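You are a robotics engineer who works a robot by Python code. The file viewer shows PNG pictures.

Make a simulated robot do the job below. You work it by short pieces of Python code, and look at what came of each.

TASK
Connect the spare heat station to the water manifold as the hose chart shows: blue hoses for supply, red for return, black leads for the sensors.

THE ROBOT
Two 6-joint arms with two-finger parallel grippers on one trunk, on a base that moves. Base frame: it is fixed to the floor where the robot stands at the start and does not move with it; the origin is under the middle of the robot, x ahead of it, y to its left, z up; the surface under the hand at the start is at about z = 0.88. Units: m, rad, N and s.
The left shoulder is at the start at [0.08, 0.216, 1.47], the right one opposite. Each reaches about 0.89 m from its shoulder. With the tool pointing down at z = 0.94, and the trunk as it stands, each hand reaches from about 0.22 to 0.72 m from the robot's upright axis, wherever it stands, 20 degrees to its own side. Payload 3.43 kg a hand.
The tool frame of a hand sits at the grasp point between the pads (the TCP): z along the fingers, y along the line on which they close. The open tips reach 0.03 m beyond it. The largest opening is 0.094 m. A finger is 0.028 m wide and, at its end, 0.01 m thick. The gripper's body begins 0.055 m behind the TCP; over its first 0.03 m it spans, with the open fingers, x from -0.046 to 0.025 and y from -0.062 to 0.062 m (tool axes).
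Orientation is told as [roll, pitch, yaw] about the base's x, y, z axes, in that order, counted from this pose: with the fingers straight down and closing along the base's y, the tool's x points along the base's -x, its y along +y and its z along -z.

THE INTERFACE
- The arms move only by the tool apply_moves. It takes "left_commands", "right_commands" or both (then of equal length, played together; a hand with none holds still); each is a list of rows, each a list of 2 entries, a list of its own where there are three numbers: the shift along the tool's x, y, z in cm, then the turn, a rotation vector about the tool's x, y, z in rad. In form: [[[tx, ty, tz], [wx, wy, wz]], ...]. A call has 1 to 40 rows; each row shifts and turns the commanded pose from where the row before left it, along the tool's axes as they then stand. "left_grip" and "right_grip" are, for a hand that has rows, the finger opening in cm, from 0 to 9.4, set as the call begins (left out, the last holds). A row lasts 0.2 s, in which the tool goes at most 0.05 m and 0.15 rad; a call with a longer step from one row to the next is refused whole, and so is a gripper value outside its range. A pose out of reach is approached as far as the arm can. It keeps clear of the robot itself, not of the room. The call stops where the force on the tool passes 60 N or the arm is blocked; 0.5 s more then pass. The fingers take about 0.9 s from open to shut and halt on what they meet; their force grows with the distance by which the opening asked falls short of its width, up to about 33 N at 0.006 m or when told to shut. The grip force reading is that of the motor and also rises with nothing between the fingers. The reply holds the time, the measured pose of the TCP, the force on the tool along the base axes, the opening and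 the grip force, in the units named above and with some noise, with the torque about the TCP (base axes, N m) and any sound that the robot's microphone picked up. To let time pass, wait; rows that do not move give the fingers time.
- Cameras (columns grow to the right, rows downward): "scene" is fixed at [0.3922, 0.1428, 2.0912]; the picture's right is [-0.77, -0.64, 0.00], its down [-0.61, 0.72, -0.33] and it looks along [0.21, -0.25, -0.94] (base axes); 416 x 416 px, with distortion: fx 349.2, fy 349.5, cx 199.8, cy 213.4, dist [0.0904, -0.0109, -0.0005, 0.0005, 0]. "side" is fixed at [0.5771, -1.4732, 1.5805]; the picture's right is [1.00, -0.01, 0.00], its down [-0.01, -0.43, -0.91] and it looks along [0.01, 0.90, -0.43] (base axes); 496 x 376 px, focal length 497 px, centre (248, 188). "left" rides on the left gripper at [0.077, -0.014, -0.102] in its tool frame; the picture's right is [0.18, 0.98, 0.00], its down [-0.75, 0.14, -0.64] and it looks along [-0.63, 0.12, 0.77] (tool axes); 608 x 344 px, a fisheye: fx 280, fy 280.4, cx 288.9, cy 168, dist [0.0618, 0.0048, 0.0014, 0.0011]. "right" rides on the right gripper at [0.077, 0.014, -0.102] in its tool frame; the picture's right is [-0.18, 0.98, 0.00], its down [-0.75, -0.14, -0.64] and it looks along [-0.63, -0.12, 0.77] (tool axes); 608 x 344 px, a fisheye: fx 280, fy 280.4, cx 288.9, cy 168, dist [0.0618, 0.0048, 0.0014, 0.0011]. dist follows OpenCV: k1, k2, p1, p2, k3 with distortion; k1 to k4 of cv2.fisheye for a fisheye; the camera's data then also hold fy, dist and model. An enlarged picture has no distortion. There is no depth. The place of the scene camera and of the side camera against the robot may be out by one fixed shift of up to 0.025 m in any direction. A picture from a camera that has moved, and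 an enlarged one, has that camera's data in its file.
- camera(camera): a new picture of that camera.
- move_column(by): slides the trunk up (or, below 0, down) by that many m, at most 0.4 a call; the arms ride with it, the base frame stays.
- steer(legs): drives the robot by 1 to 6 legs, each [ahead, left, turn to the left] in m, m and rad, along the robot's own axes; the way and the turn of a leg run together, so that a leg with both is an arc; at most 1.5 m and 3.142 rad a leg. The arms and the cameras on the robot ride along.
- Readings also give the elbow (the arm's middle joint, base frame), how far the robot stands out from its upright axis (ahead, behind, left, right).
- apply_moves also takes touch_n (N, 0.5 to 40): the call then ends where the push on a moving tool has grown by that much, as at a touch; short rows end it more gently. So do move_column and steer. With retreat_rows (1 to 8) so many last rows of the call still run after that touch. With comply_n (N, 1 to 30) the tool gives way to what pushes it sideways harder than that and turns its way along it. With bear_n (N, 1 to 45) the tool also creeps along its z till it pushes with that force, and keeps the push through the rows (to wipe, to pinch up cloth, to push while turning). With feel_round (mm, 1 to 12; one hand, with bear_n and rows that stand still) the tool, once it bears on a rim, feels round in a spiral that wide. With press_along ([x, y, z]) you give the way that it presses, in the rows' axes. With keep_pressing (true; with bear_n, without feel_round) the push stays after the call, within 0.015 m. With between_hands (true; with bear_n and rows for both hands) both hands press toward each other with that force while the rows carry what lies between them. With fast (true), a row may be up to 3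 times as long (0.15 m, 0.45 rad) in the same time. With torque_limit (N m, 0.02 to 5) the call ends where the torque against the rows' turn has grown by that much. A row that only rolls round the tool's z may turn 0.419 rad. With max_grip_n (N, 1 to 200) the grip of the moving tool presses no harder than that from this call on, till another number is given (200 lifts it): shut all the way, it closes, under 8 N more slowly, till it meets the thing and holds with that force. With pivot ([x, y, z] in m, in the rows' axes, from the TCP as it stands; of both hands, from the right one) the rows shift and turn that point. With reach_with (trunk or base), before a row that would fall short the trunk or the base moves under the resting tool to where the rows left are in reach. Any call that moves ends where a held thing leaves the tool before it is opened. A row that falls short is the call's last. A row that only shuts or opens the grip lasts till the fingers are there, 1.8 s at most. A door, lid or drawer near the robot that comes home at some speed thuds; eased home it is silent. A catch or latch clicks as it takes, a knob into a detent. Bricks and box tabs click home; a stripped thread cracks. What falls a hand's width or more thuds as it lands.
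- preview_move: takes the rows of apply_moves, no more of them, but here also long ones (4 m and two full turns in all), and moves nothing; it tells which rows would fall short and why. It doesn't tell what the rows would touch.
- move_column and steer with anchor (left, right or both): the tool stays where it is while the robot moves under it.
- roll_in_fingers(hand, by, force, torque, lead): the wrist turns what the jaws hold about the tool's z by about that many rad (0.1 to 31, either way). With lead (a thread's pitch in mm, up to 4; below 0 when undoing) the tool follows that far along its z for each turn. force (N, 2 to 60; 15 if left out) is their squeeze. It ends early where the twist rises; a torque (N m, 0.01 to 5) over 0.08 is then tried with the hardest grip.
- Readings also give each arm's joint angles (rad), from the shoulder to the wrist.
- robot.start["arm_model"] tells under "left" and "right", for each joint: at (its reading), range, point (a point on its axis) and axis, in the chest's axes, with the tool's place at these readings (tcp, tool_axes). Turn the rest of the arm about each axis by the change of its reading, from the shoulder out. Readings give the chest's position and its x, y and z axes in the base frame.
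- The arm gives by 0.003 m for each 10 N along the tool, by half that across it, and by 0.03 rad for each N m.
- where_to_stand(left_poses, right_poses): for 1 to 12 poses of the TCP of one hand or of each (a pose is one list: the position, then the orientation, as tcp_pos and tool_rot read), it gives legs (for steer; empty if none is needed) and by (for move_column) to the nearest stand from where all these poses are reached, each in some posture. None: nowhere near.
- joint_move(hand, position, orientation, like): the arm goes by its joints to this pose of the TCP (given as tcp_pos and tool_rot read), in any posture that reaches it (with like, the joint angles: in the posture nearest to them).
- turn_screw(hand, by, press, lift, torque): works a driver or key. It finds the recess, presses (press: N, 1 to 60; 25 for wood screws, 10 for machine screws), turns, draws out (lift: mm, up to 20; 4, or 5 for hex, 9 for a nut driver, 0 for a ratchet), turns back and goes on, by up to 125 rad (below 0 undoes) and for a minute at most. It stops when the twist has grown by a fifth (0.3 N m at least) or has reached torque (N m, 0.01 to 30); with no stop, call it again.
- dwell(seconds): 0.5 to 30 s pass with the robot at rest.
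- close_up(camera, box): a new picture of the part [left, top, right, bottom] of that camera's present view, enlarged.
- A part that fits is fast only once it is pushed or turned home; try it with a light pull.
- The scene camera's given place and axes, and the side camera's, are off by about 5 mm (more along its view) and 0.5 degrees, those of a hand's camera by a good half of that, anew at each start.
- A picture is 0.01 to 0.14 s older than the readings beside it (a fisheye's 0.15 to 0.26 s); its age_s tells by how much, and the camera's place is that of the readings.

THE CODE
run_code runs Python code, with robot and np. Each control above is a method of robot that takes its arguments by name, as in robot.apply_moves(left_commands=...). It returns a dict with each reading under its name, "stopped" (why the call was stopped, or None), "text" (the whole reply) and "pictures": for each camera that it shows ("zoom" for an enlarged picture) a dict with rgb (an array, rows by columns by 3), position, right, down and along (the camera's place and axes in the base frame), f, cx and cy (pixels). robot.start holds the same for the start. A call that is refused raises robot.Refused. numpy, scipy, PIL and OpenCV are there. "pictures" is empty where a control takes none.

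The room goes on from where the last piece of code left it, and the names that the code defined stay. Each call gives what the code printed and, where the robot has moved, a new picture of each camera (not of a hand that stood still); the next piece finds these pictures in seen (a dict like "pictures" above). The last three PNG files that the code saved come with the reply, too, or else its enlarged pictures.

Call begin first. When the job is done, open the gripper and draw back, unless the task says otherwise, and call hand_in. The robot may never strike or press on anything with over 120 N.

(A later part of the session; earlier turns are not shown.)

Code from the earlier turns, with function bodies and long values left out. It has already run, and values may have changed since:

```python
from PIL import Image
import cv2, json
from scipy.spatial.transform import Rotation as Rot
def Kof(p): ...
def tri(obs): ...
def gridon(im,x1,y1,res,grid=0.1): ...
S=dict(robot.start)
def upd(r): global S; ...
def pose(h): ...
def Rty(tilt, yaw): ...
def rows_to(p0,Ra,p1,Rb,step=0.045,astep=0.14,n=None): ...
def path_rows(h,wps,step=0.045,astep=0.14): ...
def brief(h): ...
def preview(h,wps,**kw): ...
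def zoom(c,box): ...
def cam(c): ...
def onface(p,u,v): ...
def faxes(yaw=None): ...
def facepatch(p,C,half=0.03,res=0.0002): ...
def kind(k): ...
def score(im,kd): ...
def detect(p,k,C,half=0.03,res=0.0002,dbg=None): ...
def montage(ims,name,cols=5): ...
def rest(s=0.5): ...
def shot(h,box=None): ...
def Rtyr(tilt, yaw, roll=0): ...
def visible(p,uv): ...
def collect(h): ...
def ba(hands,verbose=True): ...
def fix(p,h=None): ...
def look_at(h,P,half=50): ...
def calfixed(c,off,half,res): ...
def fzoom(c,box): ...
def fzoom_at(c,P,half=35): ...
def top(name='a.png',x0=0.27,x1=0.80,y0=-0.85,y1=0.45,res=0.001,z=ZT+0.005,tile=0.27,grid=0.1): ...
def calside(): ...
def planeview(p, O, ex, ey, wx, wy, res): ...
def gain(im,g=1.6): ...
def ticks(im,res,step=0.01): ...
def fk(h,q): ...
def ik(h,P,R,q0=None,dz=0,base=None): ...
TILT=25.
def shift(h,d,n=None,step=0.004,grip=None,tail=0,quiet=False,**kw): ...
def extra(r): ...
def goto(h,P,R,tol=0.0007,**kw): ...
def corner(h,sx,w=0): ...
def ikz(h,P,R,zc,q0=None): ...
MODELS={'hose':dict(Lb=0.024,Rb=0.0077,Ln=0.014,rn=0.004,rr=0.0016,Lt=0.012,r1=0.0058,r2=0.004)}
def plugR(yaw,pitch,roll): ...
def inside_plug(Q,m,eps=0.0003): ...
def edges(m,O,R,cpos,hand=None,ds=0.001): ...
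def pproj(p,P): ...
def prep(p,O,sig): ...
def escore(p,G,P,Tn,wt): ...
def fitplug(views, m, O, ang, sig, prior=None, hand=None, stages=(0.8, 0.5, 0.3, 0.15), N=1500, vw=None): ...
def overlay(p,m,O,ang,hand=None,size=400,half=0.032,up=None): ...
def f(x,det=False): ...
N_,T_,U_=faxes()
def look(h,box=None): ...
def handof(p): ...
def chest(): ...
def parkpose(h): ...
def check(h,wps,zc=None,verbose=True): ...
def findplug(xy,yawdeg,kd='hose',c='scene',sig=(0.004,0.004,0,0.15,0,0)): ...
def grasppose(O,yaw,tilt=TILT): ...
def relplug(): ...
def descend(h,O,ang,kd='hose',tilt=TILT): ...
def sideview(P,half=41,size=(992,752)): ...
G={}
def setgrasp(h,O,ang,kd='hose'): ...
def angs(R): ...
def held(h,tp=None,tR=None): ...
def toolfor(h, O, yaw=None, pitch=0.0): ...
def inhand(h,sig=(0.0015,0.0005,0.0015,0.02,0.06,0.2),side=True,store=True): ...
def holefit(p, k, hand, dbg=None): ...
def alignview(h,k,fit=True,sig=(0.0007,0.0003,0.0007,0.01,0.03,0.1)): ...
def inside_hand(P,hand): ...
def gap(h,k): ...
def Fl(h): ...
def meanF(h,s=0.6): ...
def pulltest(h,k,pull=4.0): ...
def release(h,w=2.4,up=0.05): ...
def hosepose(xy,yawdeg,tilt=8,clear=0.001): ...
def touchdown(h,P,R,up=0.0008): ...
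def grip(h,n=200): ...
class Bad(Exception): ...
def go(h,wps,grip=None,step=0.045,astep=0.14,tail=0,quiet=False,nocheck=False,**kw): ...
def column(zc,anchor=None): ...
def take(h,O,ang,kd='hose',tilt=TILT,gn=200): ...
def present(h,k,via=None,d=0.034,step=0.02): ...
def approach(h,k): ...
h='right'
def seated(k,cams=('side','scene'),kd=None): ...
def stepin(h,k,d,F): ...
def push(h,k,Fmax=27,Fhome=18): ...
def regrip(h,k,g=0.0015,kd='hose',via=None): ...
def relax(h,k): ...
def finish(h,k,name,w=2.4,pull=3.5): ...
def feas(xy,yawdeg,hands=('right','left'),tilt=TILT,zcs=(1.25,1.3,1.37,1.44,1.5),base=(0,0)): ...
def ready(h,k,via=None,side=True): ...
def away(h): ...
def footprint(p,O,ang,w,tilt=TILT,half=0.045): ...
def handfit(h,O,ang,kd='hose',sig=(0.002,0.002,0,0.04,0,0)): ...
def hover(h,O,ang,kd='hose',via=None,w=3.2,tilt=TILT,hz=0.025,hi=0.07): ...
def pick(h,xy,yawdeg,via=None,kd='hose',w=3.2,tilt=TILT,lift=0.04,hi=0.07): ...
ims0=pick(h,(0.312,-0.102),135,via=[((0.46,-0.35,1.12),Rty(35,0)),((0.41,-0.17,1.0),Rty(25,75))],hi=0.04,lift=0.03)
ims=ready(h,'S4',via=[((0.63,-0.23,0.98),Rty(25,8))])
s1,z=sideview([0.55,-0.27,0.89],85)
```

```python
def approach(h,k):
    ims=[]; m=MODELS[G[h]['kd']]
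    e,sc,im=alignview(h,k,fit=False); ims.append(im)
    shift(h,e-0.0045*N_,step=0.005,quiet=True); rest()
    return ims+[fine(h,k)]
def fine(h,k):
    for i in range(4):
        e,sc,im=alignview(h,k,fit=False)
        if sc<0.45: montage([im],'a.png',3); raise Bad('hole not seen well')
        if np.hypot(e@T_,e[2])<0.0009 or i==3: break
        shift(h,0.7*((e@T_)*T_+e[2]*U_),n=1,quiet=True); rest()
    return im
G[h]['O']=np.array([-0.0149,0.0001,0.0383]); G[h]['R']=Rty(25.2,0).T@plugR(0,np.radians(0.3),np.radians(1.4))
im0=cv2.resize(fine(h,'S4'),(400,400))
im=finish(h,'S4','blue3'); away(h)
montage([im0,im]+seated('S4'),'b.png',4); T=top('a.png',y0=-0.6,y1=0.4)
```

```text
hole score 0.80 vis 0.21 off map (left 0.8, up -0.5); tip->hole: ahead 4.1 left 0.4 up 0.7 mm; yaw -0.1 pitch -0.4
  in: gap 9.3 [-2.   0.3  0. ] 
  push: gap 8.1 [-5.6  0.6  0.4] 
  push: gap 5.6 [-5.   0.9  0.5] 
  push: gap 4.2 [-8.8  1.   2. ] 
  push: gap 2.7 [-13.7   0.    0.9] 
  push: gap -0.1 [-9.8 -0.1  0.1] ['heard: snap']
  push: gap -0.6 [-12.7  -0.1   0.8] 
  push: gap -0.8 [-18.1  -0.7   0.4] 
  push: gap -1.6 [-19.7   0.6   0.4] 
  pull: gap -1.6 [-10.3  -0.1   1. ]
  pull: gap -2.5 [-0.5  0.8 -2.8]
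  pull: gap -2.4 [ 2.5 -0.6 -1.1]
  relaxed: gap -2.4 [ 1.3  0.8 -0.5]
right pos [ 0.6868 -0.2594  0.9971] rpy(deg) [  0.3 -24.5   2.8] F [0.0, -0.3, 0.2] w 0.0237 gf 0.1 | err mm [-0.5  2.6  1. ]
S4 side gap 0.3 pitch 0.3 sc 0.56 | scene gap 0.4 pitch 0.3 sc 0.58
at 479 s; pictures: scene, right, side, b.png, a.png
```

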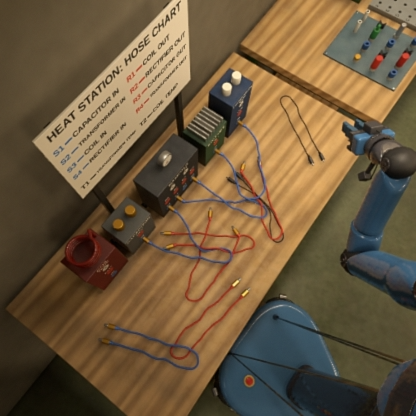

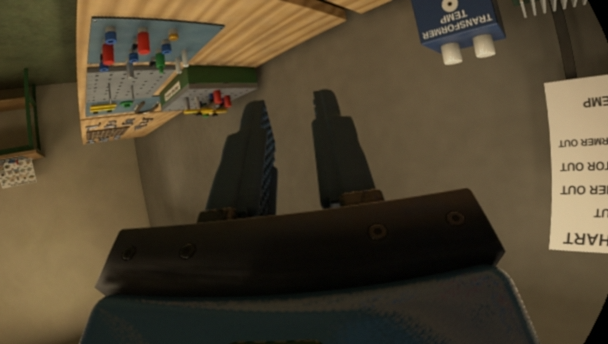

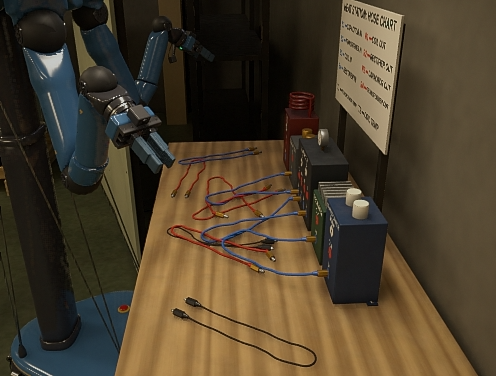

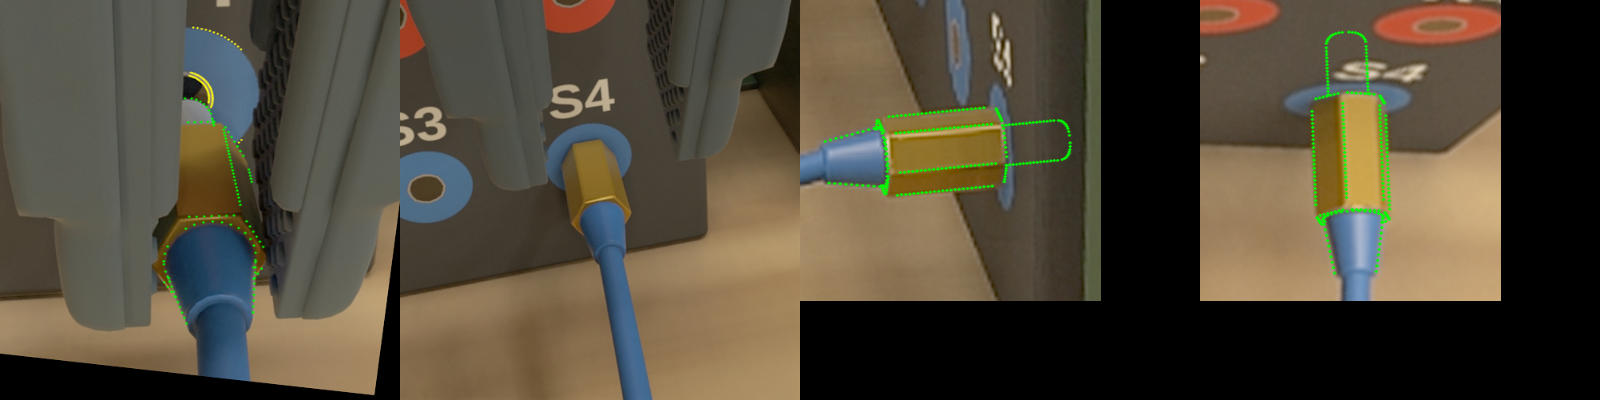

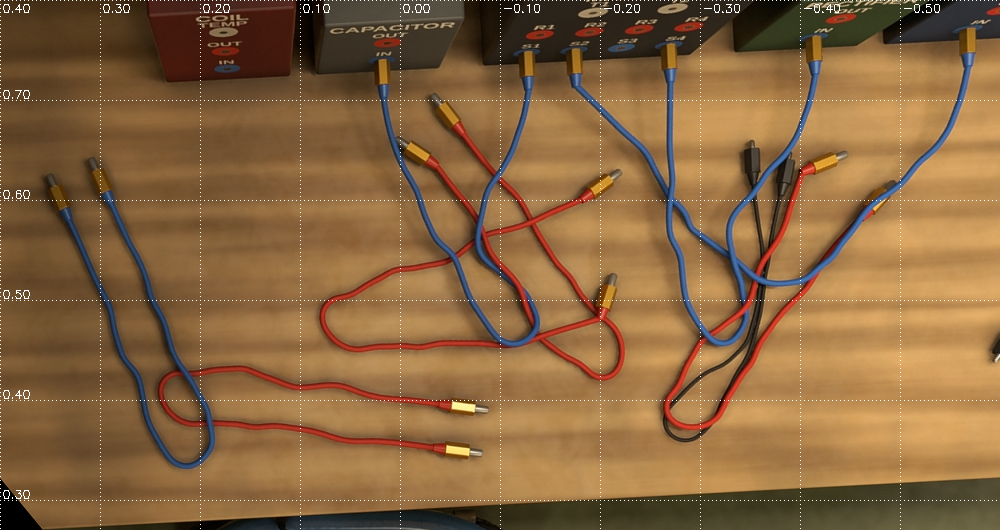

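```python
column(1.255)
ims0=pick(h,(0.622,0.303),19,via=[((0.55,-0.35,1.08),Rty(45,-10)),((0.60,0.05,1.07),Rty(38,15))])
go(h,[((0.62,0.15,0.99),Rty(27,5)),((0.635,0.0,1.0),Rty(27,-10))],step=0.015,astep=0.07); rest()
montage(ims0,'b.png'); s1,z=sideview([0.53,0.05,0.89],85); Image.fromarray(s1).save('a.png')
```

```text
chest 1.2572 None []
plug [0.6292 0.3037 0.8865] [24.  0.  0.] score 0.68
check right err 0.000 margin (np.float64(0.01), 5) elbow z 0.93 end q [-0.81  1.05  0.    0.69 -0.17 -1.33  0.4 ]
Traceback (most recent call last):
  File "code54", line 3, in <module>
    ims0=pick(h,(0.622,0.303),19,via=[((0.55,-0.35,1.08),Rty(45,-10)),((0.60,0.05,1.07),Rty(38,15))])
  File "code51", line 8, in pick
    O,ang,im1,p=hover(h,O,ang,kd,via=via,w=w,tilt=tilt,hi=hi)
                ~~~~~^^^^^^^^^^^^^^^^^^^^^^^^^^^^^^^^^^^^^^^^
  File "code51", line 4, in hover
    go(h,(via or [])+[(P+[0,0,hi],R),(P+[0,0,hz],R)],grip=w,quiet=True,step=0.035); rest()
    ~~^^^^^^^^^^^^^^^^^^^^^^^^^^^^^^^^^^^^^^^^^^^^^^^^^^^^^^^^^^^^^^^^^^^^^^^^^^^^
  File "code32", line 5, in go
    check(h,wps); raise Bad('path fails check')
                  ^^^^^^^^^^^^^^^^^^^^^^^^^^^^^
Bad: path fails check
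at 481 s; pictures: scene, right, left, side, 977_zoom.png
```

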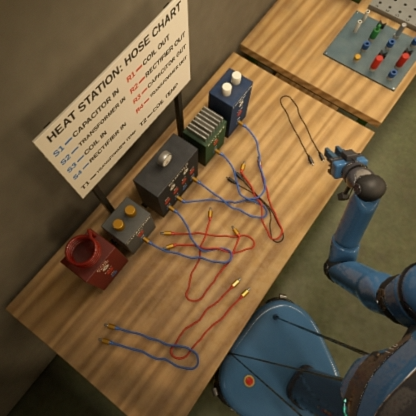

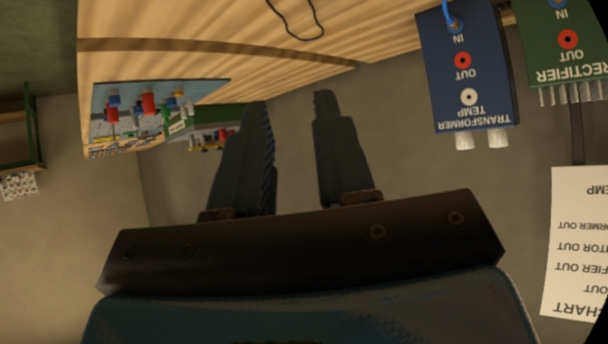

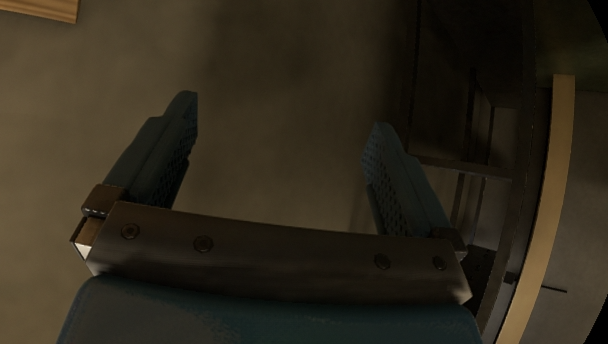

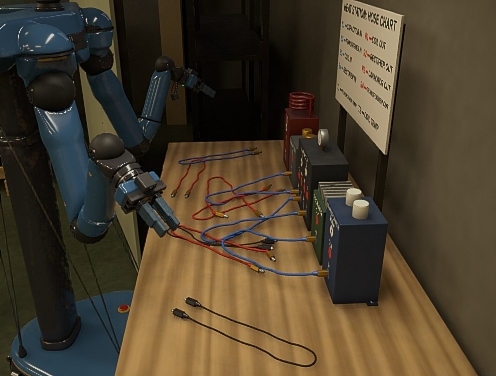

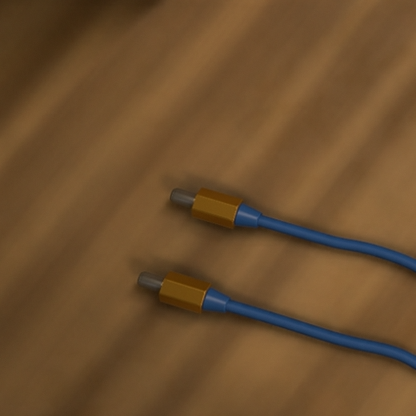

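```python
column(1.37)
go(h,[((0.55,-0.33,1.12),Rty(40,-10)),((0.59,0.20,1.04),Rty(32,20))],quiet=True)
column(1.26,'right')
ims0=pick(h,(0.618,0.299),24)
go(h,[((0.60,0.18,0.985),Rty(27,10))],step=0.015,astep=0.07,quiet=True)
column(1.37,'right')
go(h,[((0.625,0.0,1.0),Rty(27,-15))],step=0.015,astep=0.07); rest()
montage(ims0,'b.png'); s1,z=sideview([0.53,0.05,0.89],85); Image.fromarray(s1).save('a.png')
```

```text
chest 1.3661 None []
chest 1.2602 None []
plug [0.6292 0.3037 0.8865] [23.9  0.   0. ] score 0.66
hand fit [0.6276 0.3034 0.8865] [24.1  0.   0. ] score 0.65 moved [-1.6 -0.2  0. ]
touch z-P -1.0 mm [-0.4, -0.3, 0.7]
hand fit [0.6272 0.3024 0.8865] [24.2  0.   0. ] score 0.69 moved [-0.4 -1.   0. ]
dz 0.2; to go along -2.1, left 0.2 mm; yaw off 0.1
right pos [0.602  0.2907 0.9145] rpy(deg) [ -0.1 -24.6  24.4] F [1.2, 0.5, 0.5] w 0.0144 gf 33.2
grasp O tool [-13.6   0.   37. ]
chest 1.3694 None []
right pos [ 0.6239 -0.0001  0.9997] rpy(deg) [  0.2 -27.3 -15.3] F [0.0, 0.7, -0.7] w 0.0144 gf 33.1 | err mm [-1.1 -0.1 -0.3]
at 508 s; pictures: scene, right, left, side, b.png, a.png
```

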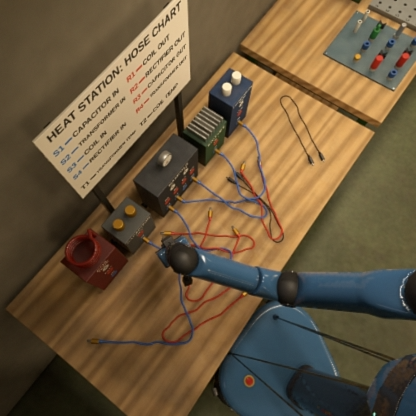

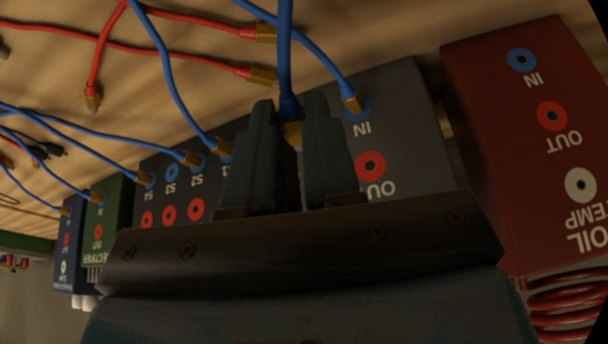

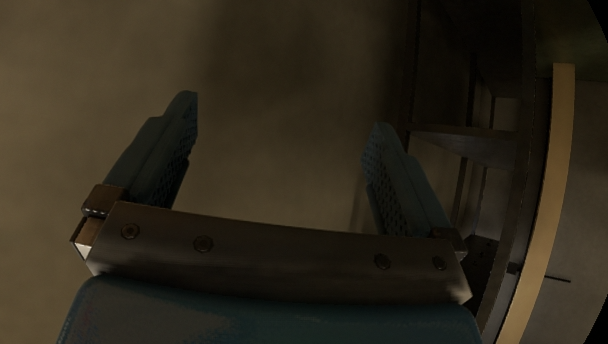

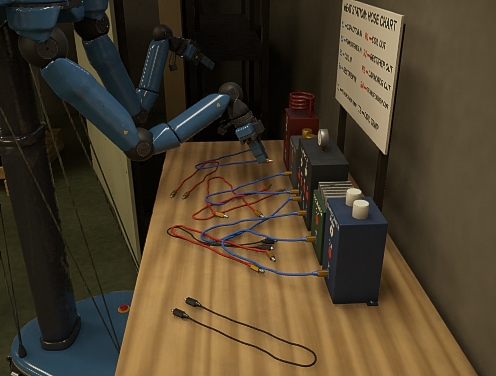

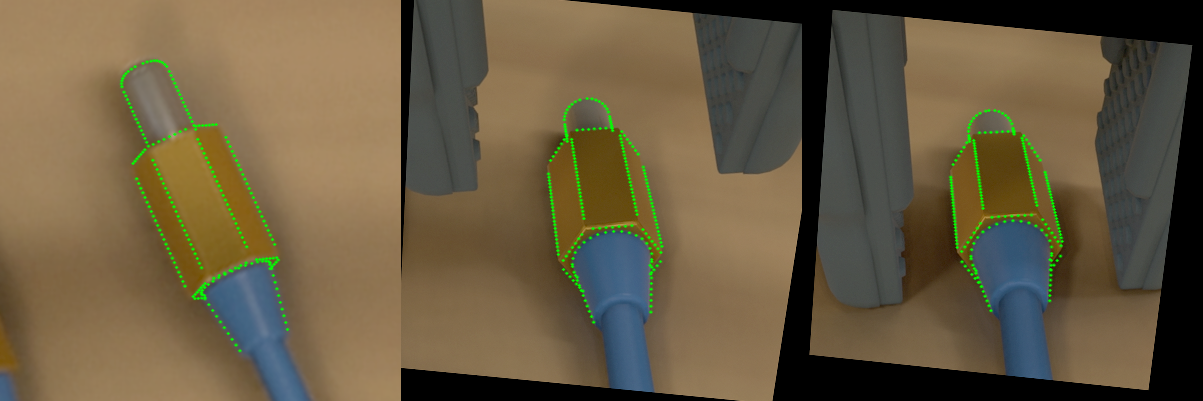

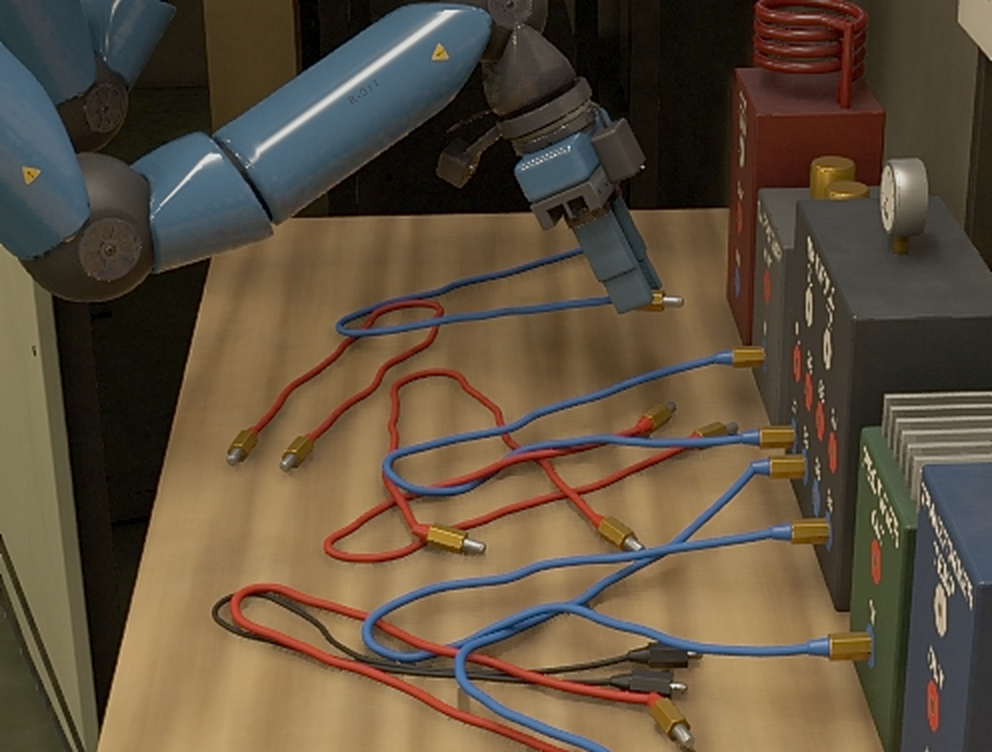

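```python
def ready(h,k,via=None,side=True,d=0.034):
    present(h,k,via,d=d,step=0.015)
    ims=inhand(h,sig=(0.0015,0.0004,0.001,0.012,0.05,0.2),side=side)
    fwd=(pose(h)[1]@G[h]['O'])@N_; print('front face ahead of TCP %.1f mm'%(fwd*1000))
    O,a=held(h); P,R=toolfor(h,O)
    if np.linalg.norm(Rot.from_matrix(R@pose(h)[1].T).as_rotvec())>0.025: go(h,[(P,R)],astep=0.03,quiet=True); rest(); print('squared up')
    ims+=approach(h,k); return [cv2.resize(i,(400,400)) for i in ims]
ims=ready(h,'S3',via=[((0.66,-0.15,1.0),Rty(26,-5)),((0.683,-0.213,0.985),Rty(25,3))],d=0.031)
montage(ims,'b.png',4); s1,z=sideview([0.55,-0.02,0.89],85); Image.fromarray(s1).save('a.png')
```

```text
right pos [ 0.684  -0.2144  0.9487] rpy(deg) [ -0.3 -24.6   2.9] F [-0.3, -0.2, -0.7] w 0.0144 gf 33.4
guess score 0.00 O tool [-13.6   0.   37. ] tip tool [-26.4   0.   42.9] ang [ 2.8 -0.  -0.2] tip [ 0.7254 -0.2127  0.9207]
hand score 0.74 O tool [-14.9   0.1  38.2] tip tool [-27.6   0.   44. ] ang [ 2.7 -0.   0.5] tip [ 0.727  -0.2126  0.9202]
side score 0.68 O tool [-13.9   0.1  36.3] tip tool [-26.6   0.   42.1] ang [ 2.7  0.2 -0.3] tip [ 0.7253 -0.2127  0.9215]
front face ahead of TCP 29.4 mm
 hole score 0.80 vis 0.23 off map (left 0.5, up -0.9); tip->hole: ahead 15.3 left 1.5 up -1.6 mm; yaw -0.3 pitch -0.0
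 hole score 0.80 vis 0.25 off map (left -0.1, up -1.3); tip->hole: ahead 4.9 left -0.9 up 0.1 mm; yaw -0.3 pitch -0.0
 hole score 0.80 vis 0.25 off map (left 0.0, up -1.3); tip->hole: ahead 5.0 left -0.8 up 0.2 mm; yaw -0.3 pitch -0.1
at 516 s; pictures: scene, right, side, b.png, a.png
```

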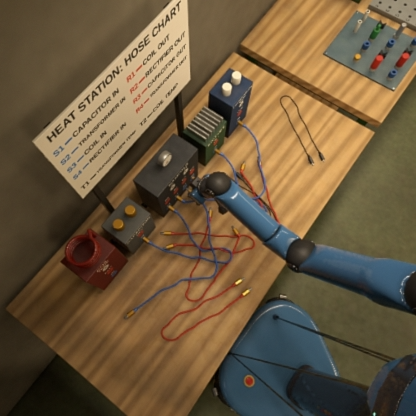

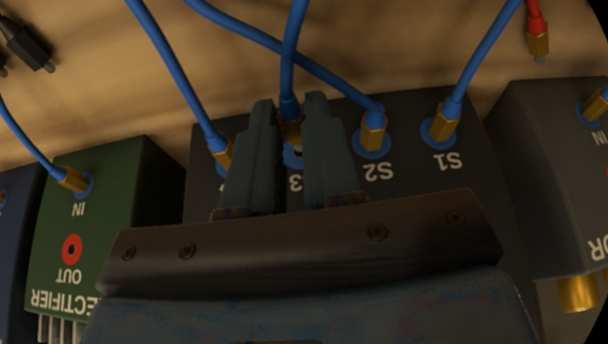

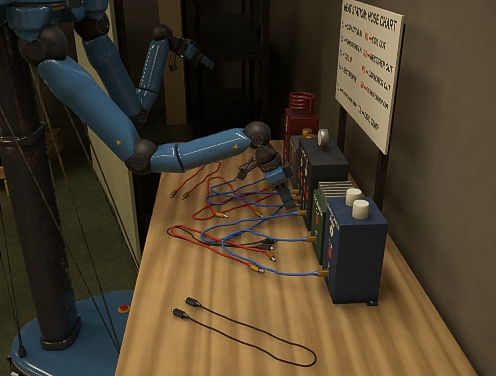

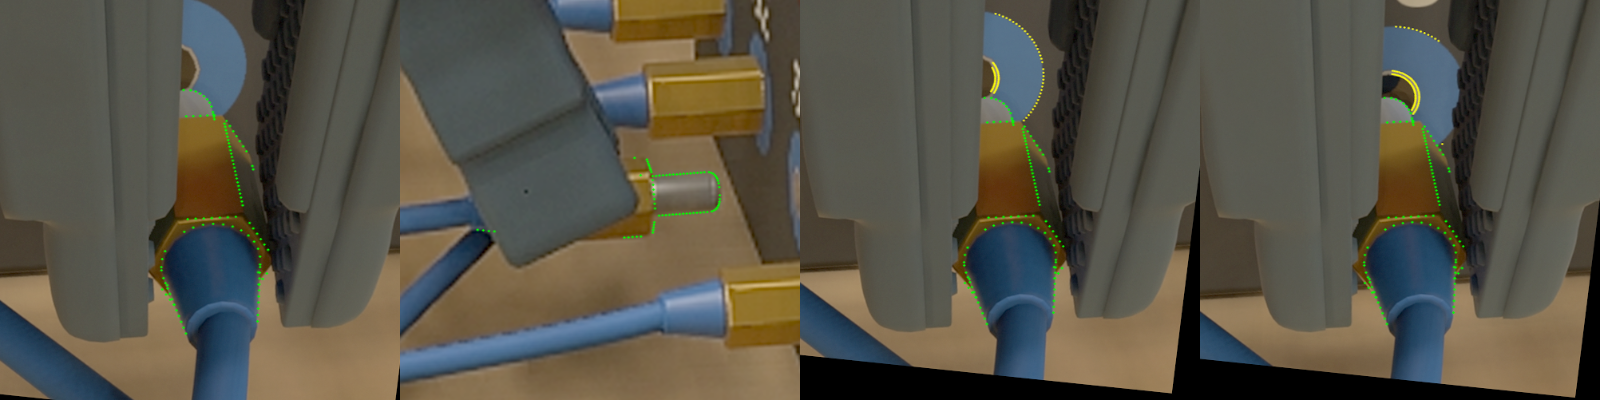

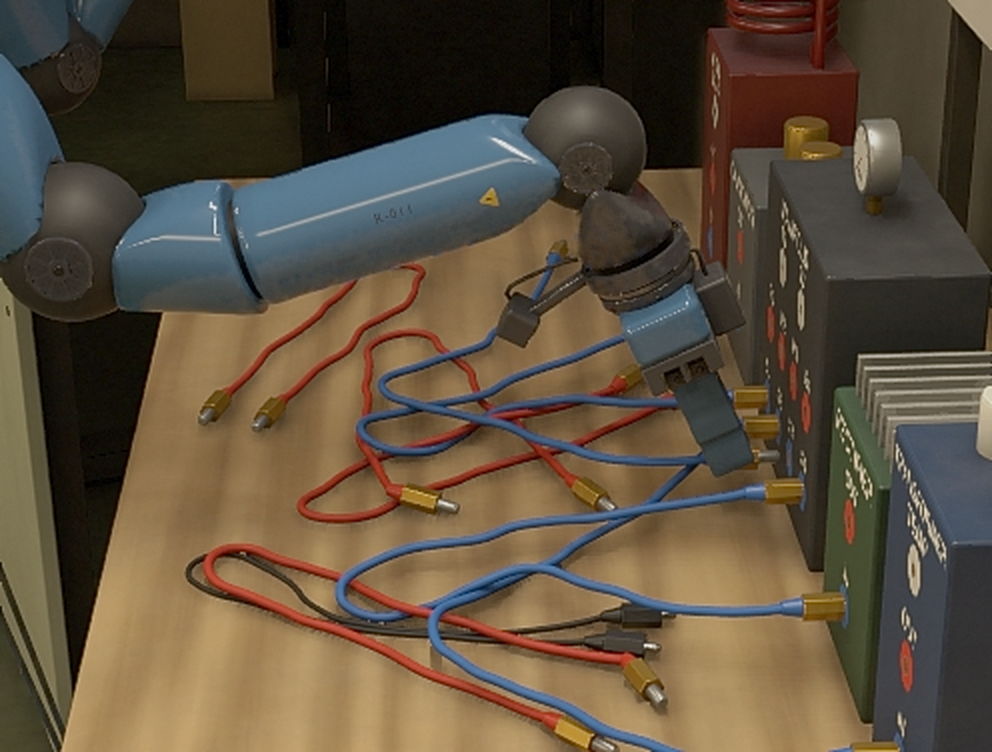

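```python
im=finish(h,'S3','blue4'); away(h)
montage([im]+seated('S3'),'b.png',4); T=top('a.png',y0=-0.6,y1=0.4)
```

```text
in: gap 9.5 [-2.9  0.9 -1.6] 
  push: gap 6.1 [-3.8  0.9 -1.7] 
  push: gap 6.2 [-5.6  0.7  0.3] 
  push: gap 3.6 [-10.5   1.4  -0.2] 
  push: gap 1.7 [-13.2   0.1   1.4] 
  push: gap -0.9 [-11.3  -0.4  -0.2] ['heard: snap']
  push: gap -0.9 [-14.3   2.6  -1.4] 
  push: gap -1.2 [-15.8  -0.3  -1.3] 
  push: gap -2.3 [-18.5   0.4  -1.1] 
  push: gap -3.7 [-21.6   0.1  -0.6] 
  pull: gap -3.9 [-10.3  -0.8  -1.6]
  pull: gap -3.9 [-1.   1.  -2.6]
  pull: gap -3.8 [ 2.2 -1.3 -1. ]
  pull: gap -3.6 [ 6.3 -0.7 -1.7]
  relaxed: gap -3.6 [ 0.2 -0.6  1. ]
right pos [ 0.6857 -0.2142  0.9982] rpy(deg) [ -0.1 -24.5   2.8] F [-0.2, -0.7, 0.4] w 0.0235 gf 0.1 | err mm [-1.  -1.2  2.2]
S3 side gap 0.2 pitch 0.7 sc 0.56 | scene gap 0.7 pitch 0.1 sc 0.60
at 545 s; pictures: scene, right, side, b.png, a.png
```

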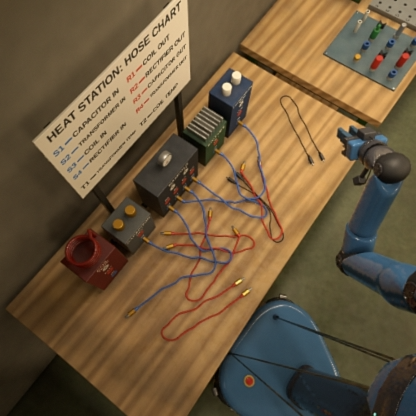

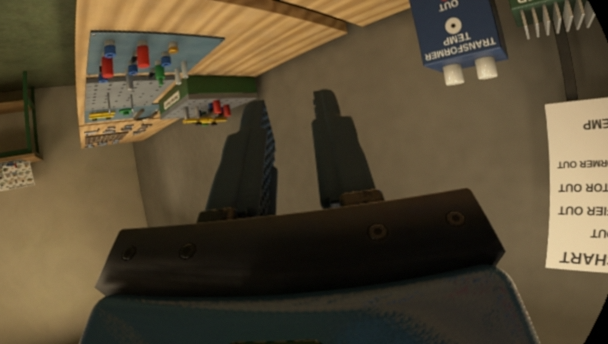

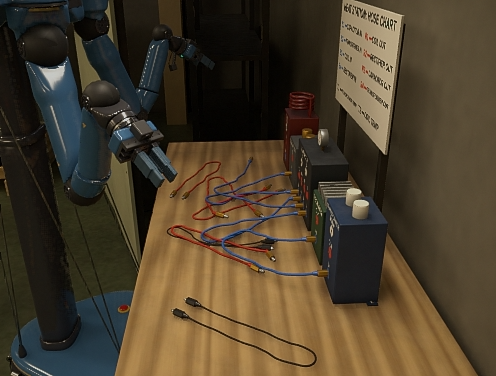

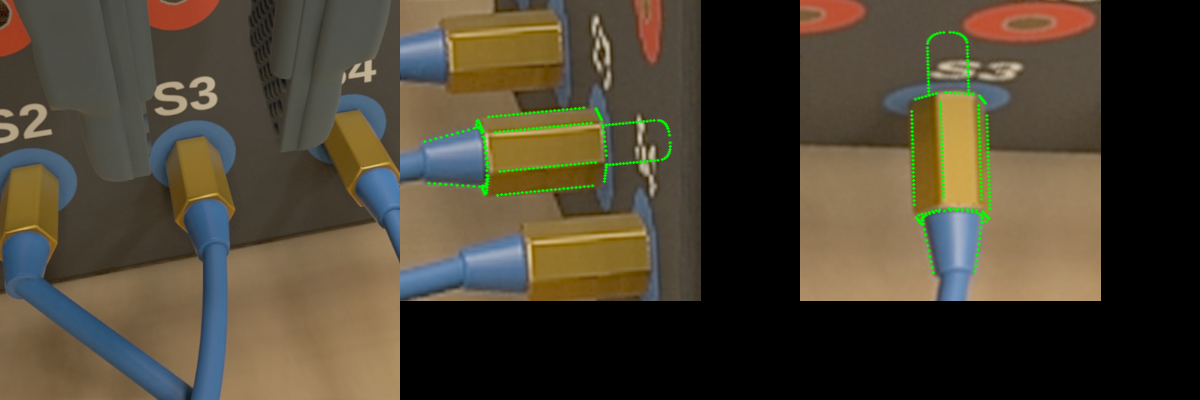

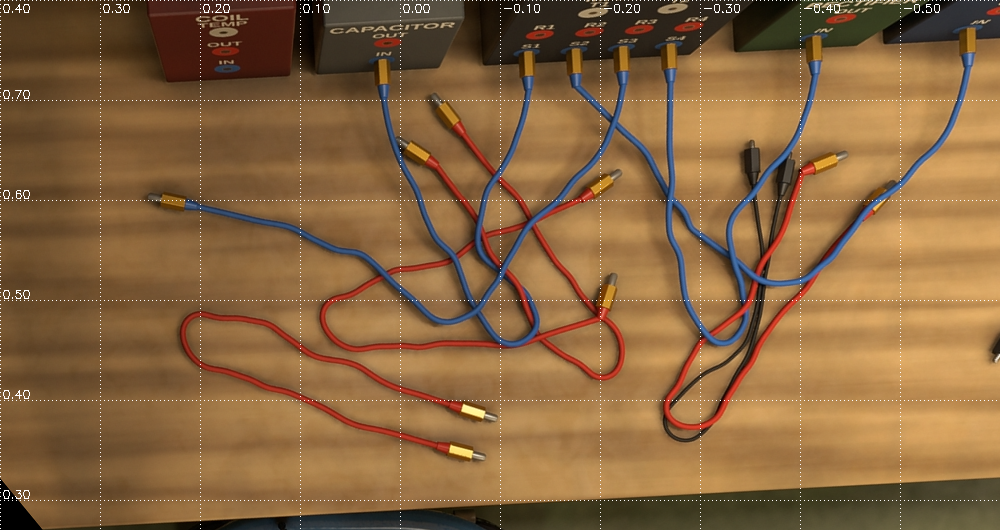

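```python
feas((0.598,0.227),80)
column(1.42); h='left'
ims0=pick(h,(0.598,0.227),80,via=[((0.52,0.36,1.12),Rty(38,45))])
ims=ready(h,'coiI',via=[((0.62,0.19,0.955),Rty(25,40))])
montage(ims0+ims,'a.png',4)
```

```text
right (0.598, 0.227) 80 1.25:0.43/0.30 1.30:0.56/0.41 1.37:0.39/0.59 1.44:-9.00/0.34 1.50:-9.00/-9.00
left (0.598, 0.227) 80 1.25:-0.07/-0.20 1.30:0.04/-0.09 1.37:0.22/0.07 1.44:0.42/0.25 1.50:0.58/0.42
chest 1.419 None []
plug [0.601  0.2384 0.8865] [77.7  0.   0. ] score 0.72
hand fit [0.6025 0.2365 0.8865] [77.8  0.   0. ] score 0.68 moved [ 1.5 -1.9  0. ]
touch z-P 0.0 mm [-0.3, 0.9, -0.1]
hand fit [0.6031 0.2378 0.8865] [77.8  0.   0. ] score 0.71 moved [0.6 1.3 0. ]
dz 0.9; to go along 0.2, left 0.9 mm; yaw off 0.0
left pos [0.5975 0.2112 0.9137] rpy(deg) [  0.1 -24.9  77.8] F [0.7, 0.3, 1.1] w 0.0145 gf 32.9
grasp O tool [-13.2   0.   36.1]
left pos [0.6603 0.1675 0.9465] rpy(deg) [  0.2 -25.2   2.7] F [0.1, 0.3, -1.4] w 0.0145 gf 33.0
guess score 0.00 O tool [-13.2  -0.   36.1] tip tool [-25.9  -0.   42. ] ang [2.7 0.3 0.2] tip [0.7026 0.1696 0.9199]
hand score 0.71 O tool [-13.4  -1.   37.6] tip tool [-26.1  -0.9  43.5] ang [3.1 0.2 0.8] tip [0.7034 0.1687 0.9185]
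side score 0.73 O tool [-12.5  -1.   36.7] tip tool [-25.3  -0.9  42.5] ang [3.1 0.7 1.4] tip [0.7022 0.1686 0.9191]
front face ahead of TCP 28.1 mm
 hole score 0.75 vis 0.28 off map (left -0.2, up -0.5); tip->hole: ahead 19.0 left 0.8 up 0.5 mm; yaw 0.1 pitch 0.2
 hole score 0.81 vis 0.19 off map (left -0.2, up -0.4); tip->hole: ahead 4.5 left -0.5 up 0.8 mm; yaw 0.1 pitch 0.2
 hole score 0.81 vis 0.23 off map (left -0.6, up 0.2); tip->hole: ahead 4.2 left 0.3 up 0.5 mm; yaw 0.0 pitch 0.2
at 566 s; pictures: scene, right, left, side, a.png
```

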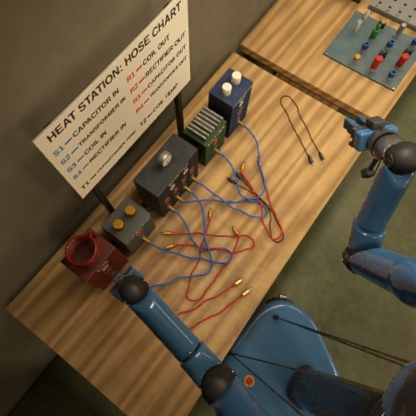

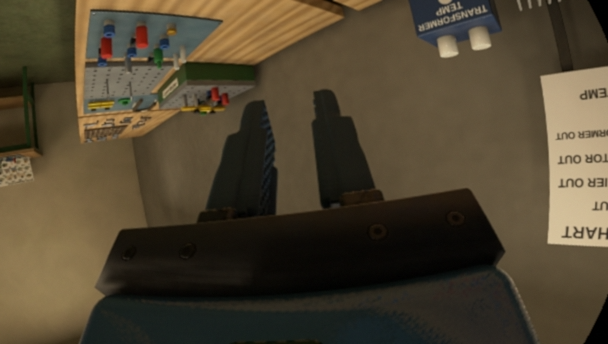

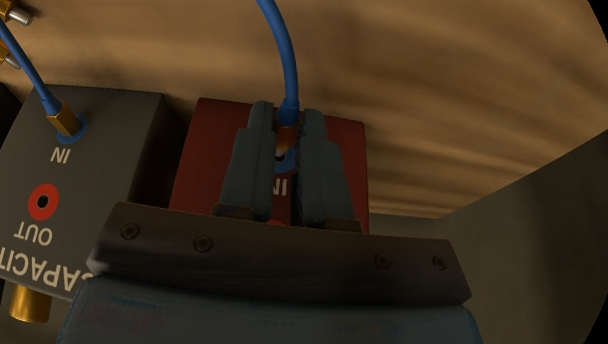

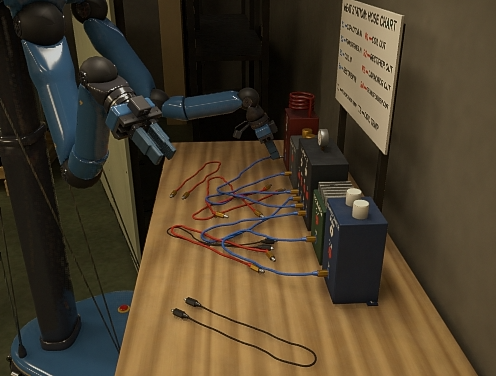

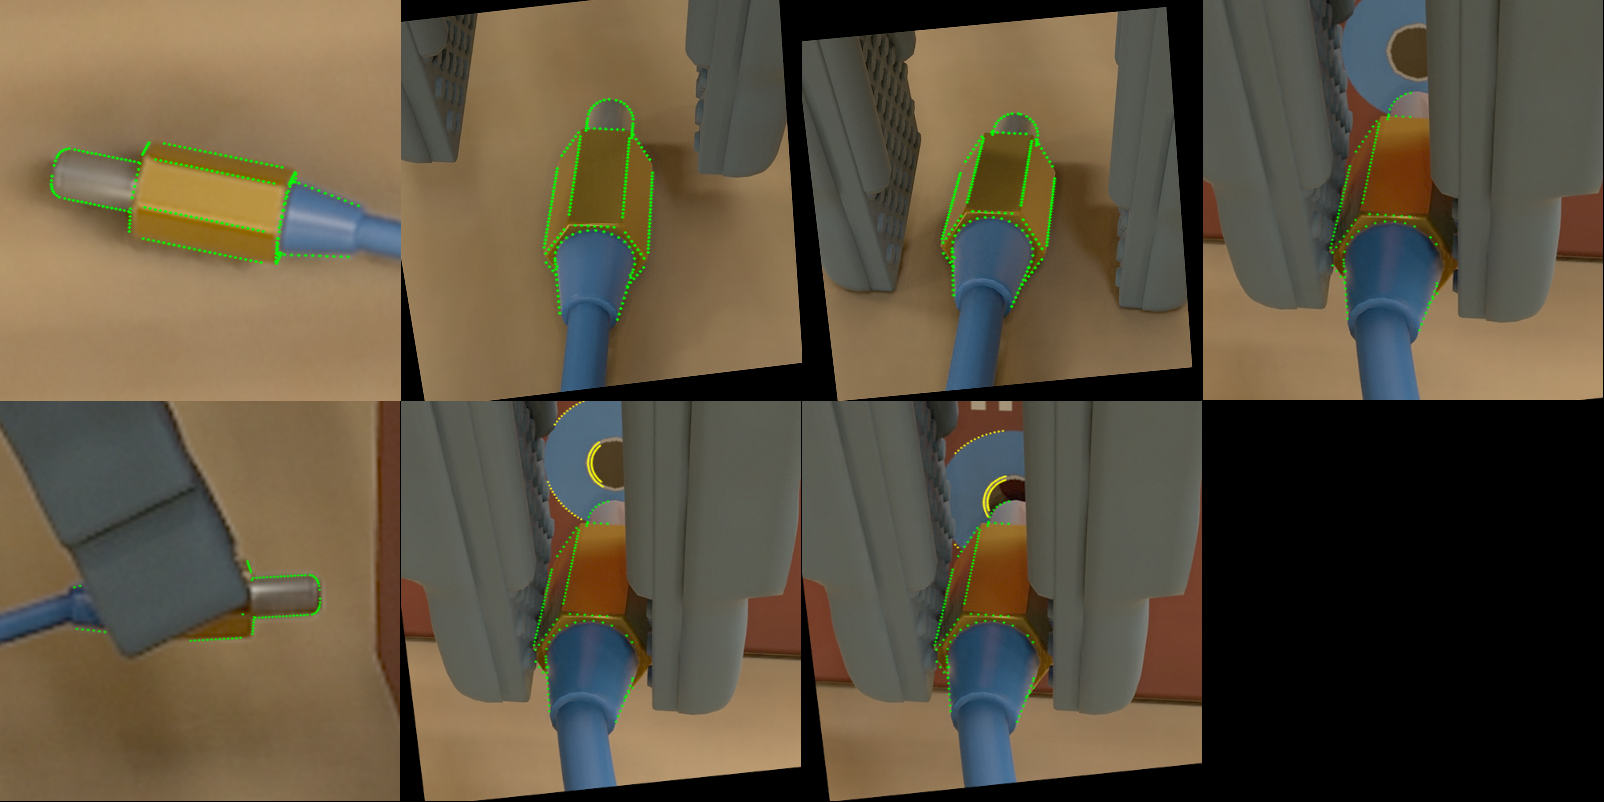

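```python
im=finish(h,'coiI','blue4'); away(h)
montage([im]+seated('coiI'),'b.png',4); T=top('a.png',x0=0.33,x1=0.78,y0=-0.56,y1=0.26,res=0.0005,tile=0.23)
```

```text
in: gap 8.9 [-1.9  3.5 -1.2] 
  push: gap 8.0 [-5.3  1.9 -0.8] 
  push: gap 3.6 [-6.6  0.8 -0.7] 
  push: gap 4.6 [-9.8  1.3 -0.3] 
  push: gap 3.7 [-13.3   0.8   1.3] 
  push: gap -0.0 [-10.5   2.   -0.4] ['heard: snap']
  push: gap -1.5 [-14.5   2.1   0.1] 
  push: gap -1.6 [-19.1   1.7   0.4] 
  pull: gap -1.7 [-8.7  0.4 -1. ]
  pull: gap -1.6 [-1.   0.1 -4.2]
  pull: gap -1.6 [ 2.2  2.3 -3.2]
  pull: gap -1.6 [ 2.5  1.2 -3.1]
  relaxed: gap -1.6 [ 2.5  0.6 -1.4]
left pos [0.6658 0.1686 0.9974] rpy(deg) [  0.3 -25.2   2.8] F [-0.2, -0.7, 0.2] w 0.0238 gf 0.1 | err mm [ 1.3 -0.9  1.3]
coiI side gap 0.4 pitch -0.2 sc 0.59 | scene gap 0.9 pitch -1.4 sc 0.62
at 593 s; pictures: scene, left, side, b.png, a.png
```

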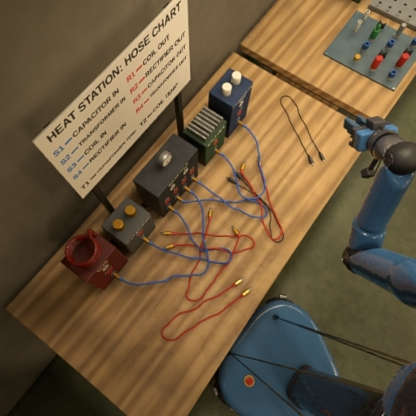

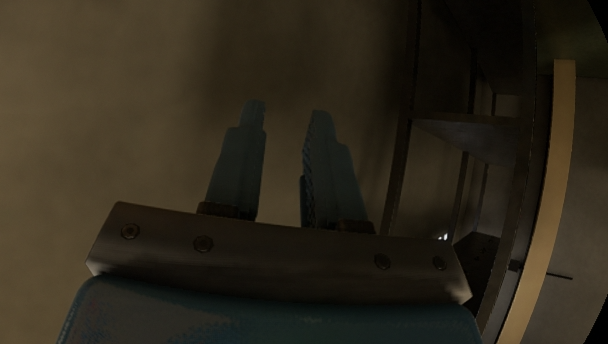

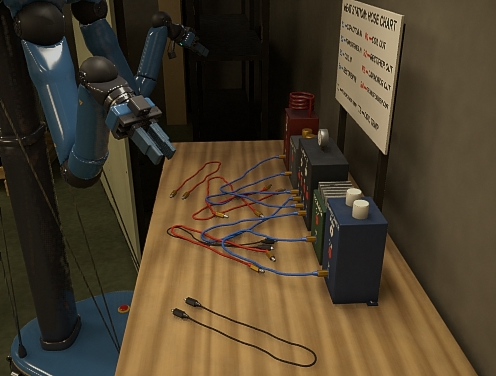

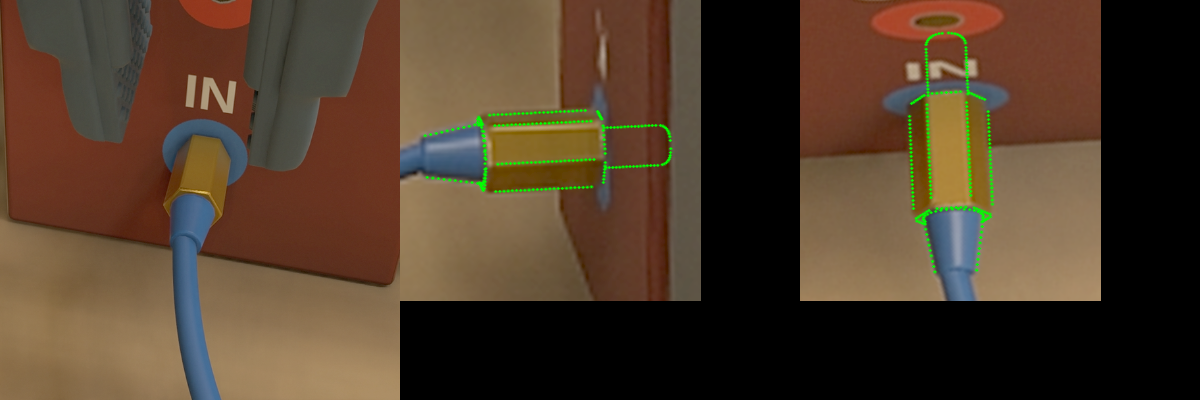

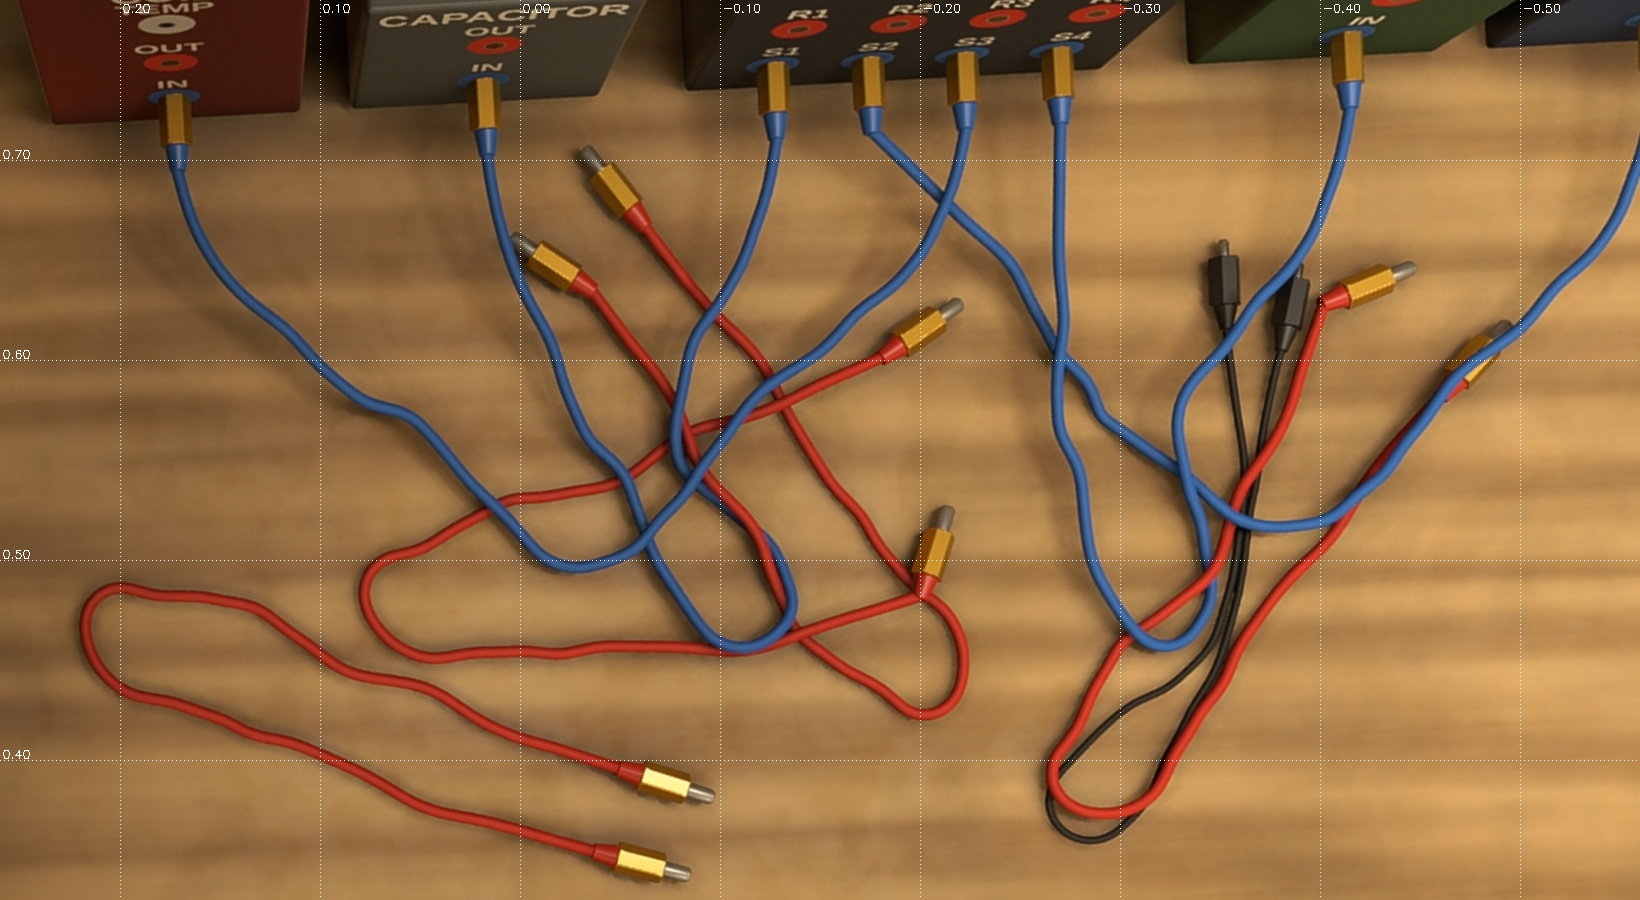

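```python
h='right'; feas((0.638,-0.425),-70,('right',)); column(1.39)
O,ang,im0=findplug((0.638,-0.425),-70)
O,ang,im1,p=hover(h,O,ang,via=[((0.55,-0.48,1.10),Rty(35,-55))],w=2.6,hz=0.045,hi=0.09)
montage([im0,im1,footprint(look_at(h,O,90),O,ang,2.6)],'a.png',3)
s1,z=sideview([0.62,-0.42,0.92],50); Image.fromarray(s1).save('b.png')
```

```text
right (0.638, -0.425) -70 1.25:0.19/0.06 1.30:0.31/0.17 1.37:0.49/0.34 1.44:0.68/0.52 1.50:0.33/0.68
chest 1.3916 None []
plug [ 0.6413 -0.4335  0.8865] [-67.6   0.    0. ] score 0.69
hand fit [ 0.6426 -0.4318  0.8865] [-67.9   0.    0. ] score 0.62 moved [1.3 1.7 0. ]
at 597 s; pictures: scene, right, left, side, a.png, b.png
```

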